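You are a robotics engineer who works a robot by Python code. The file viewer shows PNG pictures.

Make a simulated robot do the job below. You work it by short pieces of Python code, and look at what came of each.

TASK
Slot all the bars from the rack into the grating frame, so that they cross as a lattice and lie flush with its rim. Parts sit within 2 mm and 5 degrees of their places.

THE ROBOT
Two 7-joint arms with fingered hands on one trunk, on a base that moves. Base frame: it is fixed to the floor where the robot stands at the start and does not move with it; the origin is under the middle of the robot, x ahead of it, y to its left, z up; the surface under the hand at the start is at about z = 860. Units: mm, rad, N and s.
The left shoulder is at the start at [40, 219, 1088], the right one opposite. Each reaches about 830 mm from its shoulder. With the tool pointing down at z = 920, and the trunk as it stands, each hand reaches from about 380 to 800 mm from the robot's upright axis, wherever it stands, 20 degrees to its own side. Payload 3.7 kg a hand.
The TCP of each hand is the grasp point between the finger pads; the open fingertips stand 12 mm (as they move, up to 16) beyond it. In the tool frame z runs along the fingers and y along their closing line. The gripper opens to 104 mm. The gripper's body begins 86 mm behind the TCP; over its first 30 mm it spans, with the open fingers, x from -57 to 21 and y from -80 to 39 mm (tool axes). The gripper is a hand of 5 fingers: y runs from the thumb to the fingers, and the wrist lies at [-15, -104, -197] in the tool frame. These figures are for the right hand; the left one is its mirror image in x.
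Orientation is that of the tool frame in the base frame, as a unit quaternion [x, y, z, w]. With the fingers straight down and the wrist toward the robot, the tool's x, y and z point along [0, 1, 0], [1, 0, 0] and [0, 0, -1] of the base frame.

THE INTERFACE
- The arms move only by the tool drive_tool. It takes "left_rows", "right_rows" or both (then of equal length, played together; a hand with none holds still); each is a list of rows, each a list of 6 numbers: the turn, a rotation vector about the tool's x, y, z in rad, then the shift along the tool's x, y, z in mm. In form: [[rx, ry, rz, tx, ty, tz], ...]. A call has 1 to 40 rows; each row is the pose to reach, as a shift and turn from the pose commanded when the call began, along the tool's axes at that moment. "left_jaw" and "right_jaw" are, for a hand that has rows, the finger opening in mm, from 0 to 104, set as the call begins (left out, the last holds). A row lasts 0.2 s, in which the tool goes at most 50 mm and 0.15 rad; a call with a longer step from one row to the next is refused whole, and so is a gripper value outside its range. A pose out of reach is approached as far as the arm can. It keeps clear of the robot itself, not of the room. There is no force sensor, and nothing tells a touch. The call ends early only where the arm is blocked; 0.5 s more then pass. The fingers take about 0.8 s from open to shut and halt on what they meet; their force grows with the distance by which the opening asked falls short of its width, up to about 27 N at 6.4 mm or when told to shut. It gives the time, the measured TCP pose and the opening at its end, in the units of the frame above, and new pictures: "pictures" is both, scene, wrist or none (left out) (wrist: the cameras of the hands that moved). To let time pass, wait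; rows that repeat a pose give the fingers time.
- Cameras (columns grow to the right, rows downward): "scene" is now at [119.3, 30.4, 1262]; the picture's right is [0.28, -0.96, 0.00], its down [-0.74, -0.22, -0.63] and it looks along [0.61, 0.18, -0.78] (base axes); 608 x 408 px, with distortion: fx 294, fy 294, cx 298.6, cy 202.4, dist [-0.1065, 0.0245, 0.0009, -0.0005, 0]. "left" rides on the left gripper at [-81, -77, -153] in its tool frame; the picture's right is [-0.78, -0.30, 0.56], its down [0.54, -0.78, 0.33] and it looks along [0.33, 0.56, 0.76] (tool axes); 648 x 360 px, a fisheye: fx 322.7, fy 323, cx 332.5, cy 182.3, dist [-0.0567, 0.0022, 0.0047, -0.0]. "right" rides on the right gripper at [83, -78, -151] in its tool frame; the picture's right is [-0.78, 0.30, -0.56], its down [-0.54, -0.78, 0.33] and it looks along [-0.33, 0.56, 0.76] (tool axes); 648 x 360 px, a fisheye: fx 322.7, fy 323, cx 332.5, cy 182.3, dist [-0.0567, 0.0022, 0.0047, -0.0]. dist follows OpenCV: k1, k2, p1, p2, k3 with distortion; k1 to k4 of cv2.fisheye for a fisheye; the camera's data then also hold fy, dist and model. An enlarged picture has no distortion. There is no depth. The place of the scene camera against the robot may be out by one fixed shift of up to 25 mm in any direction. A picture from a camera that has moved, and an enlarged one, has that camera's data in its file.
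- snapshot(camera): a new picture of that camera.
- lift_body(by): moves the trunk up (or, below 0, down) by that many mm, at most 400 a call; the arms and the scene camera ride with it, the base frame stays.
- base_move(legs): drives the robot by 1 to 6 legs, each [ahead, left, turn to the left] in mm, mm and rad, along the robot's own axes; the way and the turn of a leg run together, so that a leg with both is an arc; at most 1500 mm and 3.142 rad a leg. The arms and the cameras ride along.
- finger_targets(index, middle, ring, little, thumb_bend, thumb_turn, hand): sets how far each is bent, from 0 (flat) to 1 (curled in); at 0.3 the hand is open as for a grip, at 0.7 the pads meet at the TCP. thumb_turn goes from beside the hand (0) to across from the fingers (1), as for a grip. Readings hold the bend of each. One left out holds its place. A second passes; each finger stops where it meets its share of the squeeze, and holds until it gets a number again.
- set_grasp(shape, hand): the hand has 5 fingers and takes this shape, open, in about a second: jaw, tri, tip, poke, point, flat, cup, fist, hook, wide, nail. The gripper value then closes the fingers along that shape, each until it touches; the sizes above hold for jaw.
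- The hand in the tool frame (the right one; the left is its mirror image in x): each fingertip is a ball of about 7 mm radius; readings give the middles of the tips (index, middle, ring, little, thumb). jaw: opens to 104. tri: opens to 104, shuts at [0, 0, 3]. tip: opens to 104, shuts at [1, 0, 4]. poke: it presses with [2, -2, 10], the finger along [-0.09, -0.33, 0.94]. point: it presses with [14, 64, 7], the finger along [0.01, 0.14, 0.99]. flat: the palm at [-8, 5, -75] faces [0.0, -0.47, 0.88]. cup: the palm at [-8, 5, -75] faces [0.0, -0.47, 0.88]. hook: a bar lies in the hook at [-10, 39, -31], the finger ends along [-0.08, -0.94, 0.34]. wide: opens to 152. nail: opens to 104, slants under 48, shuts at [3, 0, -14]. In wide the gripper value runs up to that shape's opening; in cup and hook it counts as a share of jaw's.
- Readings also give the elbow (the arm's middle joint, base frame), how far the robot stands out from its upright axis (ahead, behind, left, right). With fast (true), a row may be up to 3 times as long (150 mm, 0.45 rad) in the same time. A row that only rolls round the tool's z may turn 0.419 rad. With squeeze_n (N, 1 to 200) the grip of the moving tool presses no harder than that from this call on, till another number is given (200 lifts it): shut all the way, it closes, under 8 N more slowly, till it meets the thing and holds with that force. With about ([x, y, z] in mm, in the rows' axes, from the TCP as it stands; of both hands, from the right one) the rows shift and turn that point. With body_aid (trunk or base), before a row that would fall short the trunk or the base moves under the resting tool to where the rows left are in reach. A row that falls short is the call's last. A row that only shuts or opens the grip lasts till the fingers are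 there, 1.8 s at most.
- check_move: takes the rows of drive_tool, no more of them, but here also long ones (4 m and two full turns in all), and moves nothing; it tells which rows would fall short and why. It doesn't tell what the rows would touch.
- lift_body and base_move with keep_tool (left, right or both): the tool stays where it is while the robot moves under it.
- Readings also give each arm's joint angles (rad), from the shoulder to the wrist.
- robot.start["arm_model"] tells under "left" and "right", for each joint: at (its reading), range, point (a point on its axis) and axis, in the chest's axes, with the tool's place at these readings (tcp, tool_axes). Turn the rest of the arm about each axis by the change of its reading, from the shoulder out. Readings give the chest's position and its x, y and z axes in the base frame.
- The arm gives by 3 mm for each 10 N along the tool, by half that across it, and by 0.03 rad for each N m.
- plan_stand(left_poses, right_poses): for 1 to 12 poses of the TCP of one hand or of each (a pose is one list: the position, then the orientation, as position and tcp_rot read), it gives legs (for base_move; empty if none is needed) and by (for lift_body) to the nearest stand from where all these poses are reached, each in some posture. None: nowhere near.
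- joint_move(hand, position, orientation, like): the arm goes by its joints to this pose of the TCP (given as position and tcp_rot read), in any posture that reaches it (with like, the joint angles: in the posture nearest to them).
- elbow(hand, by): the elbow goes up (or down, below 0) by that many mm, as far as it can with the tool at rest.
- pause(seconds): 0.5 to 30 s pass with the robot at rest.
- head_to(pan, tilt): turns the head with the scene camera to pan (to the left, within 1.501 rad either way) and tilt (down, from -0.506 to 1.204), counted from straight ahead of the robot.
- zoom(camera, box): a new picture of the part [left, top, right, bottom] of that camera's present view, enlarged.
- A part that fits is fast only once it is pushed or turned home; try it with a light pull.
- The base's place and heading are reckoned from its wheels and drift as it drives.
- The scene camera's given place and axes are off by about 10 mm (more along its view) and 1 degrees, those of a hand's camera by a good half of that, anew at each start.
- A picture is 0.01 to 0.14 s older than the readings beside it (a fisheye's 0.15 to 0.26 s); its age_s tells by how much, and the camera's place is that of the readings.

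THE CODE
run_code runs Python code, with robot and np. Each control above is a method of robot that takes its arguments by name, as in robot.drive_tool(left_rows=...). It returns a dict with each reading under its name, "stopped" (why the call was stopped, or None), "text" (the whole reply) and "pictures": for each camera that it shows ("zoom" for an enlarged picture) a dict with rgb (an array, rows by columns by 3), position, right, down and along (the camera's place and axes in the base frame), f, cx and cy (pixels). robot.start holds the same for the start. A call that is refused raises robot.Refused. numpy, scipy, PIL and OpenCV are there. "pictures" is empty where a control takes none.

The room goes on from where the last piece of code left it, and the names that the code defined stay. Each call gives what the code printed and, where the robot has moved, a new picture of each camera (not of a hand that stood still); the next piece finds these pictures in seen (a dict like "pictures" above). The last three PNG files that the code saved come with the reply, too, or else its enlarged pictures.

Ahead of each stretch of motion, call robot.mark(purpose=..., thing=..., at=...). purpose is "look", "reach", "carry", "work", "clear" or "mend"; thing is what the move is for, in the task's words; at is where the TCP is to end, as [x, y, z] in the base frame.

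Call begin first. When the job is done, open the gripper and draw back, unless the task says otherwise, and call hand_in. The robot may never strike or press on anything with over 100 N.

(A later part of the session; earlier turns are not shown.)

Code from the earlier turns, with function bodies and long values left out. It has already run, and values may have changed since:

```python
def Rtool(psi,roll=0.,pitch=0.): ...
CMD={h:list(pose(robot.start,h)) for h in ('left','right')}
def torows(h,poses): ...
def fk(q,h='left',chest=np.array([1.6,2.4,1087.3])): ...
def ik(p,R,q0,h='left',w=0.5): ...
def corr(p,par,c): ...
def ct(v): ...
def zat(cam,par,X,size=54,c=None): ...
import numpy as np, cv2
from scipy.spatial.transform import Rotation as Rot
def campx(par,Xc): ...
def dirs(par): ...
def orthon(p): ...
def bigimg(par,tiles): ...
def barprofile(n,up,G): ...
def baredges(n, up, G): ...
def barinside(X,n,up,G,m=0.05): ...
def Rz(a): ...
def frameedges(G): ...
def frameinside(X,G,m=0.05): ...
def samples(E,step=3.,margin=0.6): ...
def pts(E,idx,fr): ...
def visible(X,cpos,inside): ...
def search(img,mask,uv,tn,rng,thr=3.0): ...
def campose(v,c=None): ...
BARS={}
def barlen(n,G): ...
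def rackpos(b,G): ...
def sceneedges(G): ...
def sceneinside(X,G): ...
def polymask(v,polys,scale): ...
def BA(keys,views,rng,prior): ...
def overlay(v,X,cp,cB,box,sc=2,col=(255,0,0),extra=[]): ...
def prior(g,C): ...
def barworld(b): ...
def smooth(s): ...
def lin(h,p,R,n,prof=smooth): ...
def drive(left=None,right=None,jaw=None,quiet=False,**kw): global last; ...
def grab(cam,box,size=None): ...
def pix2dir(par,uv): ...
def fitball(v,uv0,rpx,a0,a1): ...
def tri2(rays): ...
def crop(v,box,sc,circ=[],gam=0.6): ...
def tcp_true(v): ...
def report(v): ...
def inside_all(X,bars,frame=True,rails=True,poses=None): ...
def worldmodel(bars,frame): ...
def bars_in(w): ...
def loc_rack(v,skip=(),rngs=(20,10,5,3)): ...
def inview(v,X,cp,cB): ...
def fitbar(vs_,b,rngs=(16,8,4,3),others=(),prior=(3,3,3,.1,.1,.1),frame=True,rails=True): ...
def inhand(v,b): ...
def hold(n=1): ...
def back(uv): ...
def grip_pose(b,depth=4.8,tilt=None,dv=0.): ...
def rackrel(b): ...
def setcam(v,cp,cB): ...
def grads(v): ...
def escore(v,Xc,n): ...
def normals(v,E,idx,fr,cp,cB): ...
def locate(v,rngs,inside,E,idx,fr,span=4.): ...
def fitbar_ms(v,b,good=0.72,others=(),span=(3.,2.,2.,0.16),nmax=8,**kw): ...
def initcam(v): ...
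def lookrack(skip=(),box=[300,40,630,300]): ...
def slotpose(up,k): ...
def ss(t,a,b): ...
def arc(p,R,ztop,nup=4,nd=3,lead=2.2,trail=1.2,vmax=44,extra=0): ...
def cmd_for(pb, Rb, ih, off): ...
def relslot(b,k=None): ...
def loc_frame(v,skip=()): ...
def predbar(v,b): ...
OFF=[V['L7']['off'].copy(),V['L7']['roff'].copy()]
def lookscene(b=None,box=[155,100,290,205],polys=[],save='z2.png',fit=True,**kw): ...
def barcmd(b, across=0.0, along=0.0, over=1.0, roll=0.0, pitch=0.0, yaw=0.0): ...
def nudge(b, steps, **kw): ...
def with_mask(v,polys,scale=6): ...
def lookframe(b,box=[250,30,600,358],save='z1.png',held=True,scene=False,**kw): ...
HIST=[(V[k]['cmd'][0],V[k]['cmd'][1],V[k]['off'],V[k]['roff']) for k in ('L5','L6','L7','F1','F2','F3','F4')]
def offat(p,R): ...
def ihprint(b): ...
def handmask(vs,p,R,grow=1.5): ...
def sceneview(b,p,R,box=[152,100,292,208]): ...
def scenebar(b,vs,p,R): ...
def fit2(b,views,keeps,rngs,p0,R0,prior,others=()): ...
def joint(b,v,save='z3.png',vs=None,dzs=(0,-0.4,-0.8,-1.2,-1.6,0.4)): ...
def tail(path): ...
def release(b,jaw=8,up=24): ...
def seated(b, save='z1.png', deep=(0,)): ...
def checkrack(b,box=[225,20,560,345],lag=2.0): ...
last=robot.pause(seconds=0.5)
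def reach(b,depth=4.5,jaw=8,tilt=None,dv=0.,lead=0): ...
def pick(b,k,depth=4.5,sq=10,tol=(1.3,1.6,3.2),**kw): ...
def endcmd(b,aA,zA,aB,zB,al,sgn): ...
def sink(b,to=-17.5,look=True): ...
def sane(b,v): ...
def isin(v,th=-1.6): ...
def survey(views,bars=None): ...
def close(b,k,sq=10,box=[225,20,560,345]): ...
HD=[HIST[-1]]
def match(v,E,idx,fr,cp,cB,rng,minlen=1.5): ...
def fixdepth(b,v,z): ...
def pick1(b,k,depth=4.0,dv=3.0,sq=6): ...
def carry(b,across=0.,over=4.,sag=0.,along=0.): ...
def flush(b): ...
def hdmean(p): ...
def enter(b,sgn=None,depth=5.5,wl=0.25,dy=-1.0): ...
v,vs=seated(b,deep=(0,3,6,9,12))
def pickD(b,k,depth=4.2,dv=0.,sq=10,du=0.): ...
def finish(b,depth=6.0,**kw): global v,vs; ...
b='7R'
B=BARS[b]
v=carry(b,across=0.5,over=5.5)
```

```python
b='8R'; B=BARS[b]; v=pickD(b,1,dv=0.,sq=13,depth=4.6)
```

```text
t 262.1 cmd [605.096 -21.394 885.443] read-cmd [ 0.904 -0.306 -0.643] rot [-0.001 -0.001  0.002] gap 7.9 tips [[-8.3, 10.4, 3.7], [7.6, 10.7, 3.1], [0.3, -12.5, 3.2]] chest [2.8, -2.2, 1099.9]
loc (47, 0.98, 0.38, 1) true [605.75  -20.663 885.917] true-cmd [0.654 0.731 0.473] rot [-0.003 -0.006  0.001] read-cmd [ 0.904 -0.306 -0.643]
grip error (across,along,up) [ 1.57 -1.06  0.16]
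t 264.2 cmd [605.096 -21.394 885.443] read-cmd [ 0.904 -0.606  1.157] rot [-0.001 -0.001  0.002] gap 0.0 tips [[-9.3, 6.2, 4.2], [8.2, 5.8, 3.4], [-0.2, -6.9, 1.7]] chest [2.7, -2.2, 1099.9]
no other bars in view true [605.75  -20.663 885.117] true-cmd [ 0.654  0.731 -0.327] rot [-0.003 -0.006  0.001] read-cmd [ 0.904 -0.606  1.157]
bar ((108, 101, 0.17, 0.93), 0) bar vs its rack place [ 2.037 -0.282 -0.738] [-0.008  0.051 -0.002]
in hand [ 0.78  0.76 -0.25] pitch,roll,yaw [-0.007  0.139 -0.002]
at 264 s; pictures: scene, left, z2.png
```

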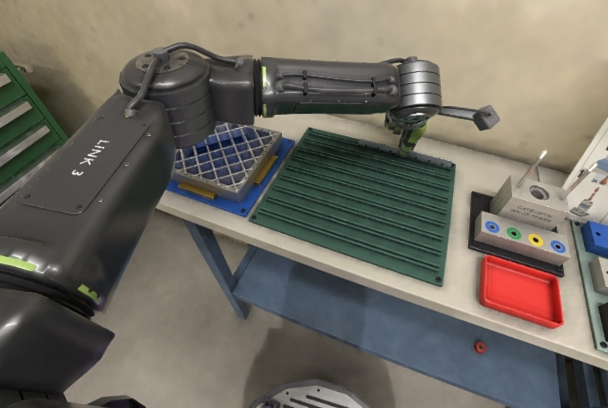

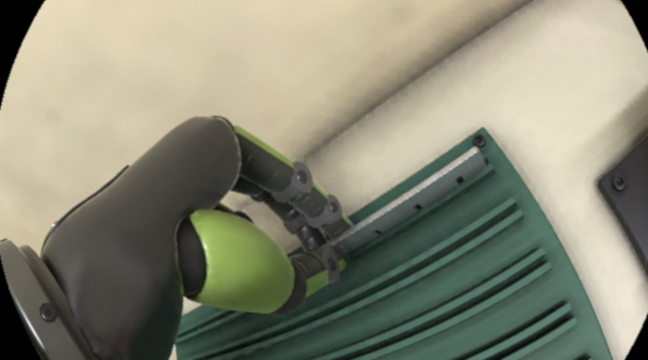

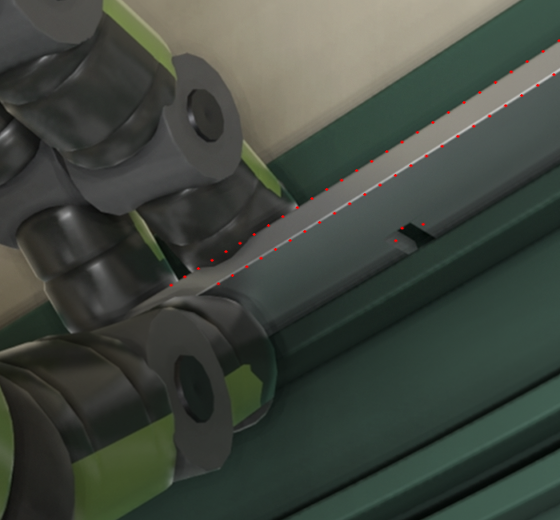

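```python
v=carry(b,across=0.5,over=6)
print(sane(b,v))
```

```text
t 268.9 cmd [520.937 342.229 921.711] read-cmd [-0.437  0.571  0.189] rot [-0.001  0.002  0.001] gap 0.0 tips [[-8.6, 5.8, 3.4], [8.2, 5.8, 3.4], [-0.2, -6.9, 1.7]] chest [1.8, 1.0, 1099.7]
loc (1188, 0.79, 0.49, 1) true [520.796 345.759 921.003] true-cmd [-0.141  3.53  -0.708] rot [-0.001 -0.002  0.002] read-cmd [-0.437  0.571  0.189]
bar ((175, 162, 0.32, 0.91), 0)
8R slot 1 bottom ends (across,along,over rim) [0.27 1.74 7.78] [0.75 1.73 6.07] pitch,roll,yaw [-0.009 -0.021 -0.003]
in hand [ 1.318  0.191 -1.891] [-0.015  0.118 -0.004]
True
at 269 s; pictures: scene, left, z3.png
```

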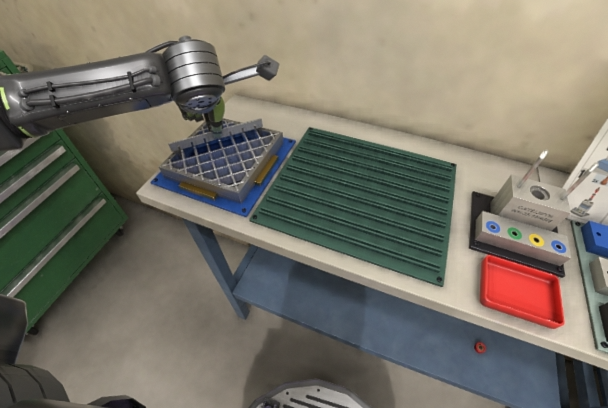

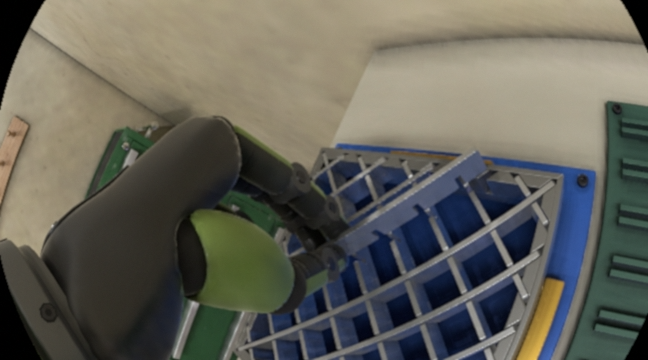

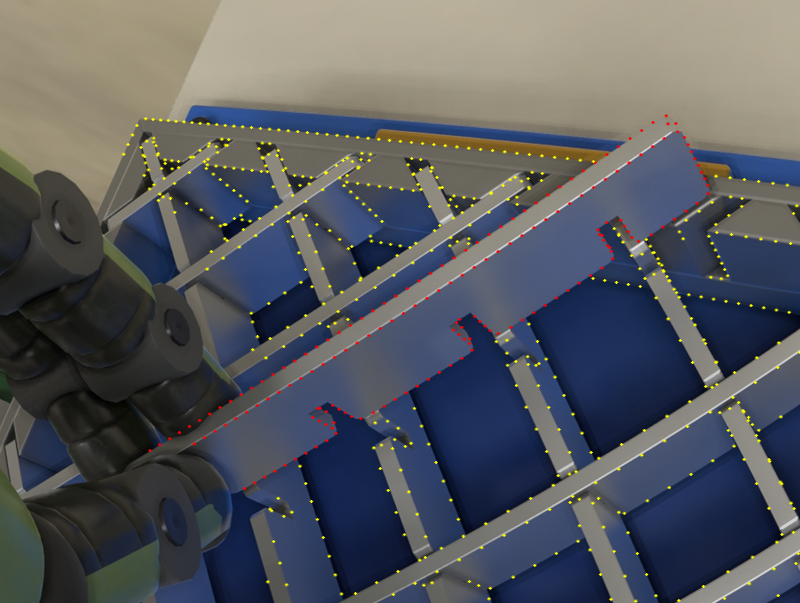

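```python
r=finish(b,depth=5.6)
```

```text
t 271.3 cmd [521.414 341.918 908.74 ] read-cmd [ 1.186 -0.618 -0.24 ] rot [ 0.003  0.002 -0.001] gap 0.0 tips [[-8.6, 5.8, 3.4], [10.3, 6.0, 2.6], [0.4, -8.1, 3.0]] chest [1.8, 0.8, 1099.7]
loc (1097, 0.77, 0.53, 1) true [522.294 344.387 908.218] true-cmd [ 0.88   2.469 -0.522] rot [ 0.001 -0.003 -0.001] read-cmd [ 1.186 -0.618 -0.24 ]
bar ((165, 160, 0.39, 0.93), 0)
8R slot 1 bottom ends (across,along,over rim) [ 0.46  0.66 -6.49] [-0.26  0.65 -5.3 ] pitch,roll,yaw [0.006 0.005 0.004]
in hand [ 1.951 -0.037 -1.872] [-0.007  0.126  0.003]
t 273.2 cmd [521.414 341.918 924.74 ] read-cmd [ 0.686  0.482 -0.04 ] rot [ 0.003  0.002 -0.001] gap 6.5 tips [[-9.2, 11.0, 5.0], [9.0, 11.1, 3.9], [0.0, -11.8, 2.2]] chest [2.5, 0.9, 1094.9]
loc (1196, 0.79, 0.47, 1) scene loc (1910, 0.88, 0.34, 1) fit [0.91 0.8 ] [145, 230] [(0, 1.71), (3, 0.86), (6, 0.56), (9, 0.47)]
8R slot 1 bottom ends (across,along,over rim) [  0.12  -0.27 -19.85] [  0.37  -0.27 -19.76] pitch,roll,yaw [ 0.001 -0.005 -0.001]
flush True
at 273 s; pictures: scene, left, z3.png, z1.png
```

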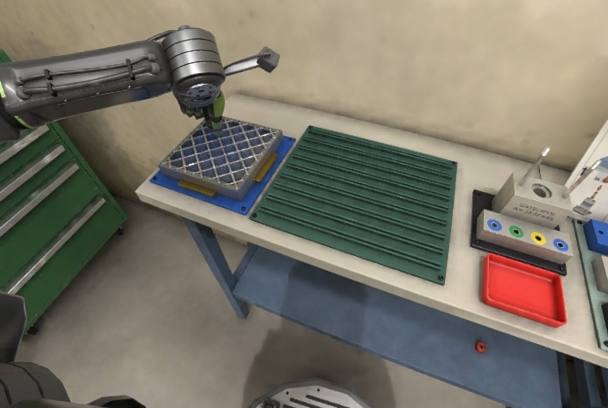

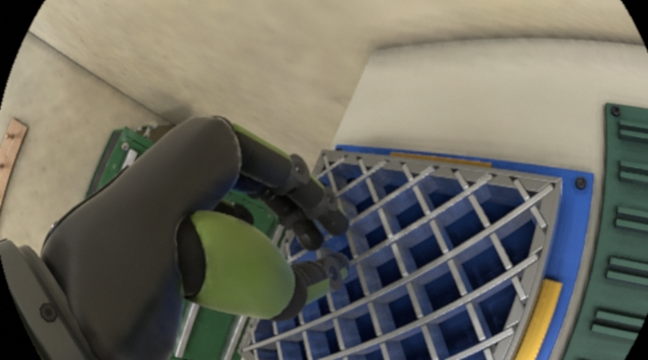

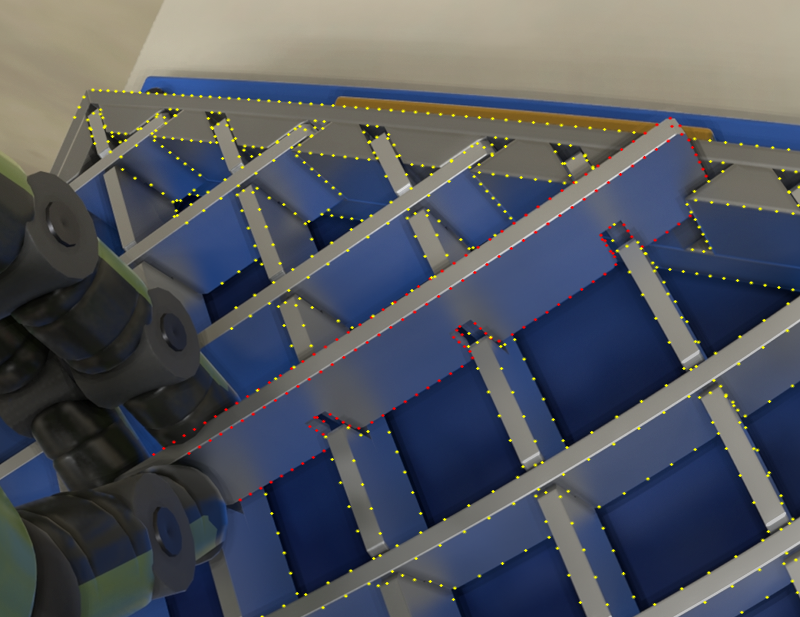

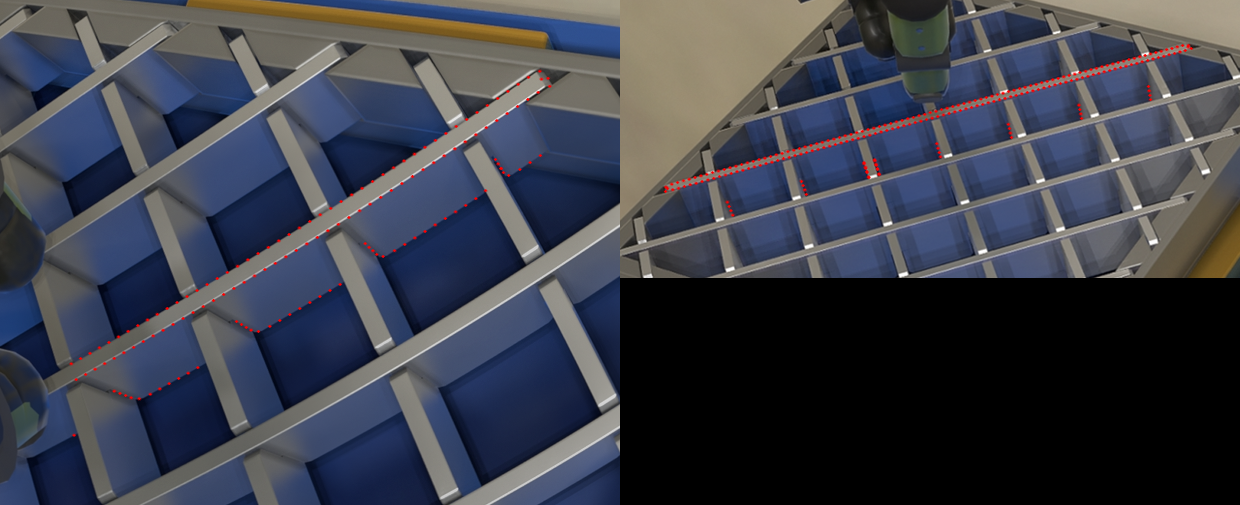

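```python
p0,R0_=CMD['left']
tgt=np.array([450.,380.,1075.])
n=7
path=[]
for i in range(n):
    s=smooth((i+1)/n)
    p=p0+(tgt-p0)*np.array([s**1.6,s**1.6,s])
    path.append((p,R0_.copy()))
steps=np.linalg.norm(np.diff(np.array([p0]+[q for q,_ in path]),axis=0),axis=1); print(steps)
c=robot.check_move(left_rows=torows('left',path)); print(c['text'][:600])
print(last['left_fingertips'], last.get('left_elbow'))
```

```text
[ 8.361 22.107 31.758 36.771 35.788 27.412 10.91 ]
every row is in reach
left fingertips at the last pose, as now bent (base frame): [[465.0, 380.0, 1072.0], [453.0, 394.0, 1073.0], [424.0, 391.0, 1131.0], [416.0, 399.0, 1138.0], [441.0, 373.0, 1071.0]]
[[-9.2, 11.0, 5.0], [9.0, 11.1, 3.9], [24.8, -6.9, -57.4], [36.5, -7.4, -64.3], [0.0, -11.8, 2.2]] [211.0, 482.7, 1127.6]
at 273 s; pictures: scene
```

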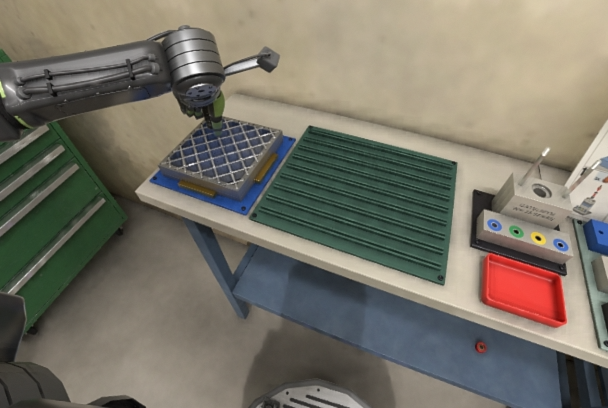

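```python
robot.mark(purpose='clear',thing='grating frame with all bars',at=tgt.tolist())
drive(path,jaw=80)
vs=grab('scene',[152,100,292,208]); vs['mask0']=vs['mask']; print(loc_frame(vs))
survey([vs])
from PIL import Image
z=robot.zoom(camera='scene',box=[145,100,305,220])['pictures']['zoom']
Image.fromarray(z['rgb']).save('final_frame.png')
z=robot.zoom(camera='scene',box=[240,110,480,295])['pictures']['zoom']
Image.fromarray(z['rgb']).save('final_rack.png')
```

```text
t 275.0 cmd [ 450.  380. 1075.] read-cmd [ 1.6 -0.1 -0.7] rot [ 0.002  0.    -0.001] gap 81.3 tips [[-9.4, 47.2, 3.6], [7.4, 47.3, 3.7], [-0.4, -48.0, 2.7]] chest [1.9, -0.8, 1100.0]
(2308, 0.89, 0.31, 1)
[0.82] [29] 6R slot -4 bottom ends (across,along,over rim) [  0.96   0.21 -19.78] [  0.88   0.21 -19.75] pitch,roll,yaw [ 0.001 -0.033  0.002]
[0.74] [90] 5R slot -3 bottom ends (across,along,over rim) [ -0.02   0.26 -19.91] [  0.02   0.26 -19.9 ] pitch,roll,yaw [ 0.     0.01  -0.001]
[0.81] [153] 1R slot -2 bottom ends (across,along,over rim) [ -1.42   0.21 -19.78] [ -1.68   0.21 -19.76] pitch,roll,yaw [0.    0.083 0.002]
[0.87] [254] 3R slot -1 bottom ends (across,along,over rim) [  0.12   0.56 -20.24] [ -0.12   0.56 -20.04] pitch,roll,yaw [0.001 0.01  0.001]
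[0.83] [297] 6L slot 0 bottom ends (across,along,over rim) [  1.37   0.54 -20.23] [  1.16   0.54 -19.97] pitch,roll,yaw [ 0.001 -0.056  0.001]
[0.74] [199] 0L slot 1 bottom ends (across,along,over rim) [  0.22   0.45 -20.16] [  0.13   0.45 -20.01] pitch,roll,yaw [ 0.001 -0.007  0.001]
[0.72] [148] 7L slot 2 bottom ends (across,along,over rim) [  0.26   0.35 -20.08] [  0.12   0.35 -19.97] pitch,roll,yaw [ 0.001 -0.009  0.001]
[0.74] [90] 3L slot 3 bottom ends (across,along,over rim) [  0.21   0.22 -19.98] [  0.16   0.22 -19.85] pitch,roll,yaw [ 0.002 -0.007  0.001]
[0.75] [33] 4L slot 4 bottom ends (across,along,over rim) [ -0.39   0.27 -20.03] [ -0.31   0.27 -19.91] pitch,roll,yaw [ 0.004  0.006 -0.002]
[0.83] [36] 2L slot -4 bottom ends (across,along,over rim) [  0.91  -0.44 -19.65] [  0.92  -0.44 -19.81] pitch,roll,yaw [-0.005 -0.044 -0.   ]
[0.75] [110] 0R slot -3 bottom ends (across,along,over rim) [ -0.35  -0.55 -19.14] [ -0.47  -0.55 -19.08] pitch,roll,yaw [ 0.001 -0.009  0.001]
[0.85] [191] 1L slot -2 bottom ends (across,along,over rim) [  0.21  -0.33 -20.02] [ -0.12  -0.33 -19.68] pitch,roll,yaw [ 0.003 -0.011  0.002]
[0.76] [274] 5L slot -1 bottom ends (across,along,over rim) [ -0.84  -0.1  -19.55] [ -0.73  -0.1  -19.78] pitch,roll,yaw [-0.001  0.022 -0.001]
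[0.85] [313] 2R slot 0 bottom ends (across,along,over rim) [ -0.65   0.23 -18.66] [  0.96   0.22 -19.75] pitch,roll,yaw [-0.005 -0.054 -0.007]
[0.84] [228] 8R slot 1 bottom ends (across,along,over rim) [  1.36  -0.46 -19.86] [  0.57  -0.46 -19.05] pitch,roll,yaw [ 0.004 -0.062  0.004]
[0.78] [169] 7R slot 2 bottom ends (across,along,over rim) [  1.16   0.1  -19.47] [  1.17   0.1  -19.73] pitch,roll,yaw [-0.002 -0.061 -0.   ]
[0.77] [105] 8L slot 3 bottom ends (across,along,over rim) [  1.52   0.19 -19.66] [  1.42   0.19 -19.61] pitch,roll,yaw [ 0.001 -0.07   0.001]
[0.69] [38] 4R slot 4 bottom ends (across,along,over rim) [  0.12  -0.39 -20.06] [  0.16  -0.39 -20.  ] pitch,roll,yaw [ 0.002 -0.007 -0.001]
at 275 s; pictures: scene, left, final_frame.png, final_rack.png
```

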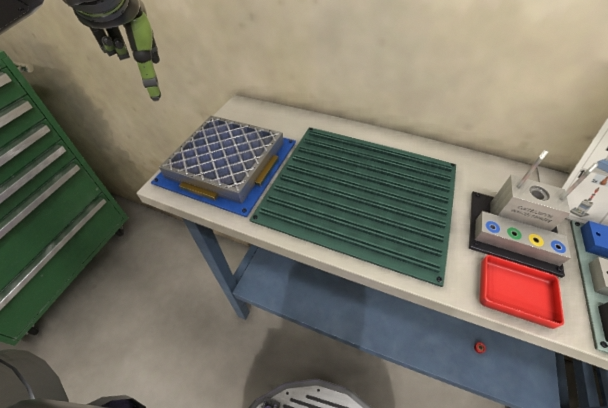

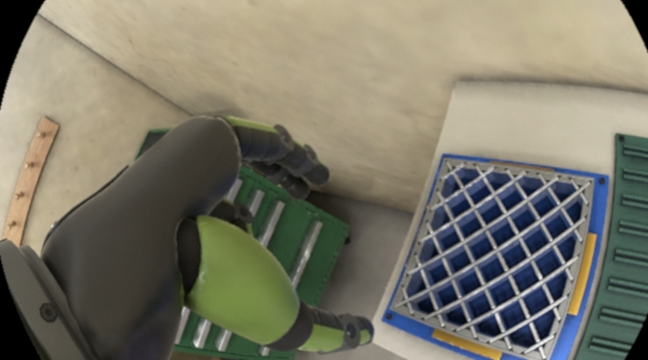

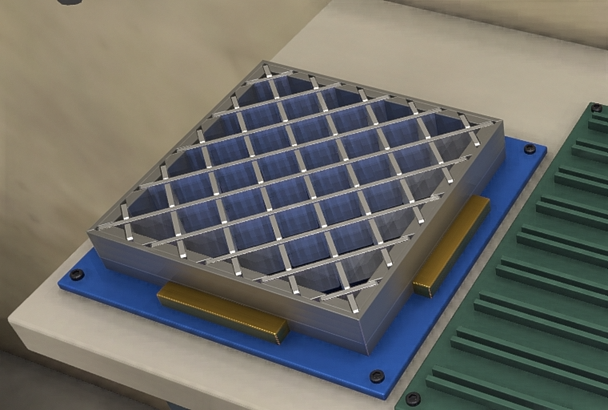

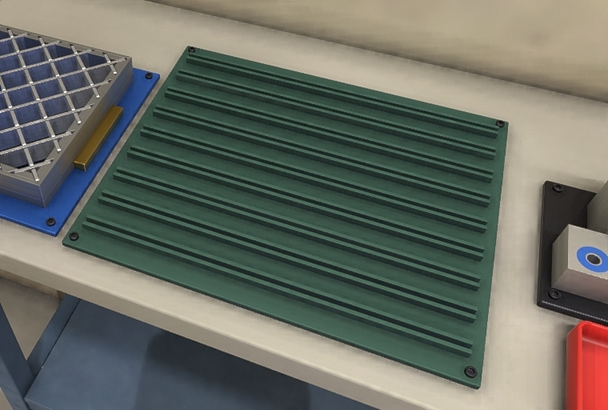

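```python
z=robot.zoom(camera='left',box=[375,140,620,360])['pictures']['zoom']
Image.fromarray(z['rgb']).save('final_left.png')
```

```text
at 275 s; pictures: final_left.png
```

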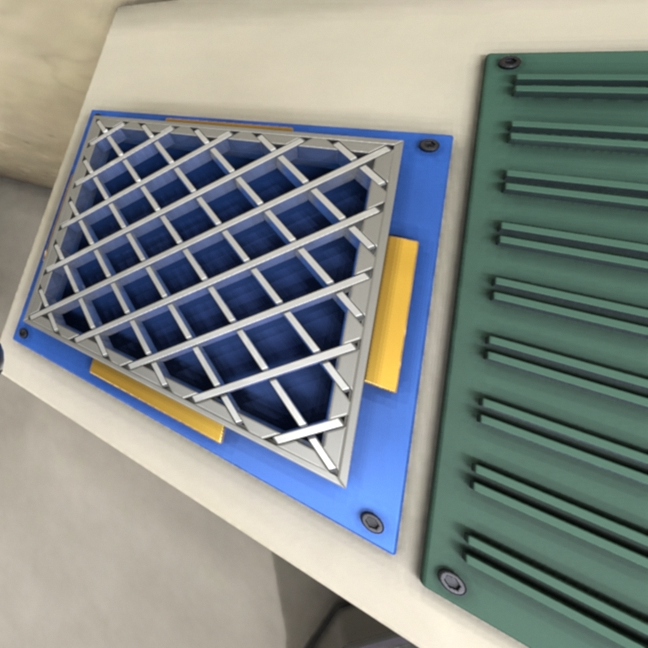

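```python
for o in bars_in('frame'):
    BARS[o]['pose']=slotpose(BARS[o]['up'],BARS[o]['k'])
v=grab('left',[380,145,615,359],70); v['mask0']=v['mask']; initcam(v)
print(loc_frame(v)); v['w']=v
print(loc_frame(vs))
survey([v,vs])
print(len(bars_in('frame')),bars_in('rack'),bars_in('hand'))
```

```text
(2873, 0.85, 0.53, 1)
(2324, 0.91, 0.35, 1)
[0.75 0.7 ] [49, 35] 6R slot -4 bottom ends (across,along,over rim) [  0.21   0.25 -19.9 ] [  0.2    0.25 -19.88] pitch,roll,yaw [ 0.001 -0.006  0.   ]
[0.79 0.71] [126, 92] 5R slot -3 bottom ends (across,along,over rim) [  0.04   0.06 -19.79] [  0.18   0.06 -19.97] pitch,roll,yaw [-0.002 -0.003 -0.002]
[0.79 0.66] [208, 162] 1R slot -2 bottom ends (across,along,over rim) [ -0.03   0.02 -19.63] [ -0.15   0.02 -20.13] pitch,roll,yaw [-0.004  0.002  0.001]
[0.78 0.83] [291, 258] 3R slot -1 bottom ends (across,along,over rim) [  0.03  -0.1  -19.6 ] [ -0.05  -0.1  -19.9 ] pitch,roll,yaw [-0.002  0.004  0.   ]
[0.79 0.69] [387, 294] 6L slot 0 bottom ends (across,along,over rim) [  0.05  -0.16 -19.54] [  0.06  -0.16 -19.79] pitch,roll,yaw [-0.001  0.    -0.   ]
[0.82 0.73] [298, 208] 0L slot 1 bottom ends (across,along,over rim) [ -0.01  -0.17 -19.55] [  0.07  -0.17 -19.86] pitch,roll,yaw [-0.002 -0.005 -0.   ]
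[0.86 0.73] [212, 146] 7L slot 2 bottom ends (across,along,over rim) [  0.01  -0.26 -19.53] [  0.01  -0.26 -19.84] pitch,roll,yaw [-0.002 -0.004  0.   ]
[0.85 0.74] [129, 90] 3L slot 3 bottom ends (across,along,over rim) [  0.02  -0.23 -19.6 ] [  0.03  -0.23 -19.65] pitch,roll,yaw [-0.001 -0.003 -0.   ]
[0.79 0.72] [50, 35] 4L slot 4 bottom ends (across,along,over rim) [ -0.25  -0.1  -19.76] [ -0.2   -0.1  -19.65] pitch,roll,yaw [ 0.003 -0.001 -0.002]
[0.71 0.8 ] [56, 35] 2L slot -4 bottom ends (across,along,over rim) [  0.09  -0.16 -19.79] [ -0.03  -0.16 -19.75] pitch,roll,yaw [0.001 0.    0.004]
[0.74 0.71] [145, 107] 0R slot -3 bottom ends (across,along,over rim) [  0.15  -0.01 -19.76] [  0.3   -0.01 -19.9 ] pitch,roll,yaw [-0.002 -0.002 -0.002]
[0.89 0.84] [206, 195] 1L slot -2 bottom ends (across,along,over rim) [ -0.11  -0.2  -19.86] [  0.   -0.2 -19.9] pitch,roll,yaw [-0.    -0.003 -0.001]
[0.91 0.66] [282, 274] 5L slot -1 bottom ends (across,along,over rim) [  0.16  -0.14 -20.07] [ -0.19  -0.14 -19.91] pitch,roll,yaw [0.001 0.002 0.002]
[0.93 0.75] [358, 295] 2R slot 0 bottom ends (across,along,over rim) [ -0.1    0.25 -19.97] [ -0.07   0.25 -19.82] pitch,roll,yaw [ 0.001 -0.003 -0.   ]
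[0.95 0.78] [284, 230] 8R slot 1 bottom ends (across,along,over rim) [  0.02  -0.34 -19.85] [  0.46  -0.35 -19.95] pitch,roll,yaw [-0.001 -0.003 -0.002]
[0.93 0.74] [207, 165] 7R slot 2 bottom ends (across,along,over rim) [  0.38   0.14 -19.88] [  0.04   0.14 -19.86] pitch,roll,yaw [ 0.    -0.003  0.003]
[0.92 0.69] [128, 104] 8L slot 3 bottom ends (across,along,over rim) [  0.33   0.21 -19.88] [  0.26   0.21 -19.86] pitch,roll,yaw [ 0.    -0.005  0.001]
[0.91 0.68] [49, 37] 4R slot 4 bottom ends (across,along,over rim) [ -0.24  -0.29 -19.92] [ -0.21  -0.29 -19.95] pitch,roll,yaw [-0.001 -0.004 -0.001]
18 [] []
at 275 s; pictures: 2494_zoom.png, 2495_zoom.png, 2496_zoom.png
```

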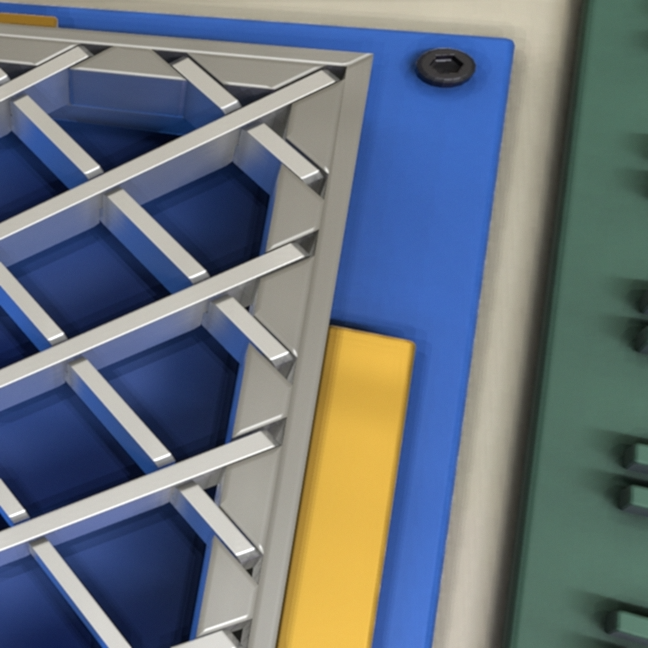

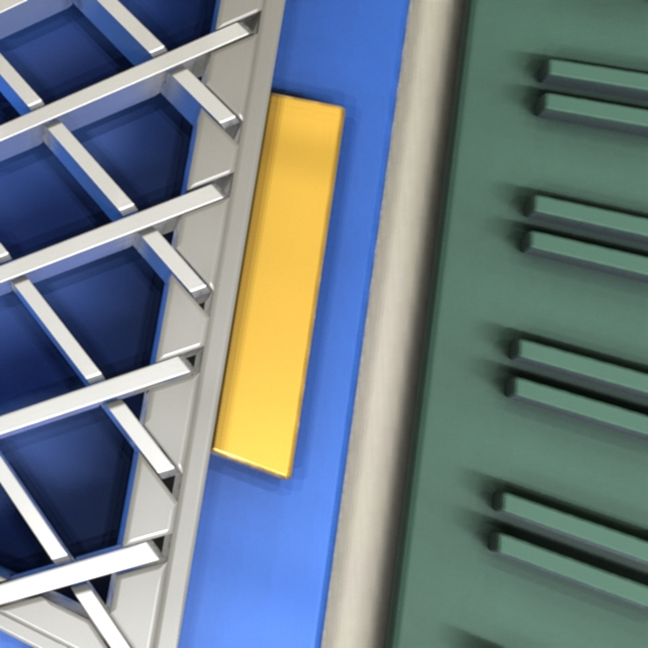

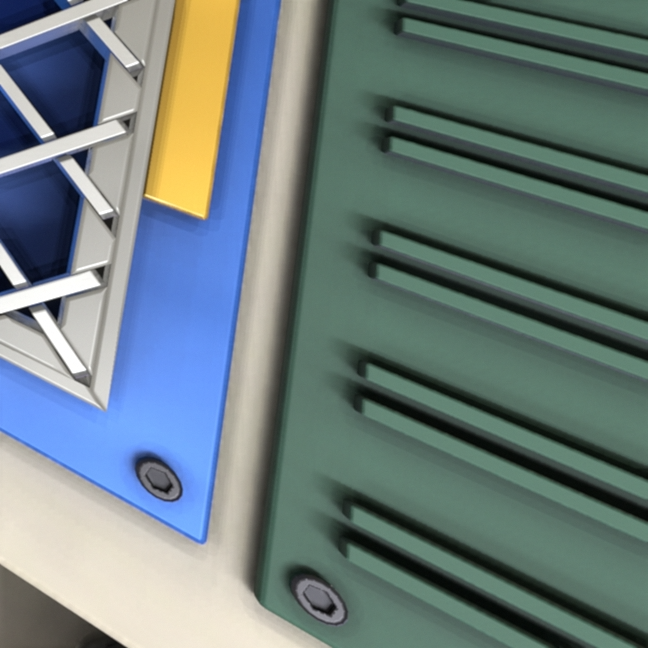

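Request:
hand_in()

```text
Handed in.
```

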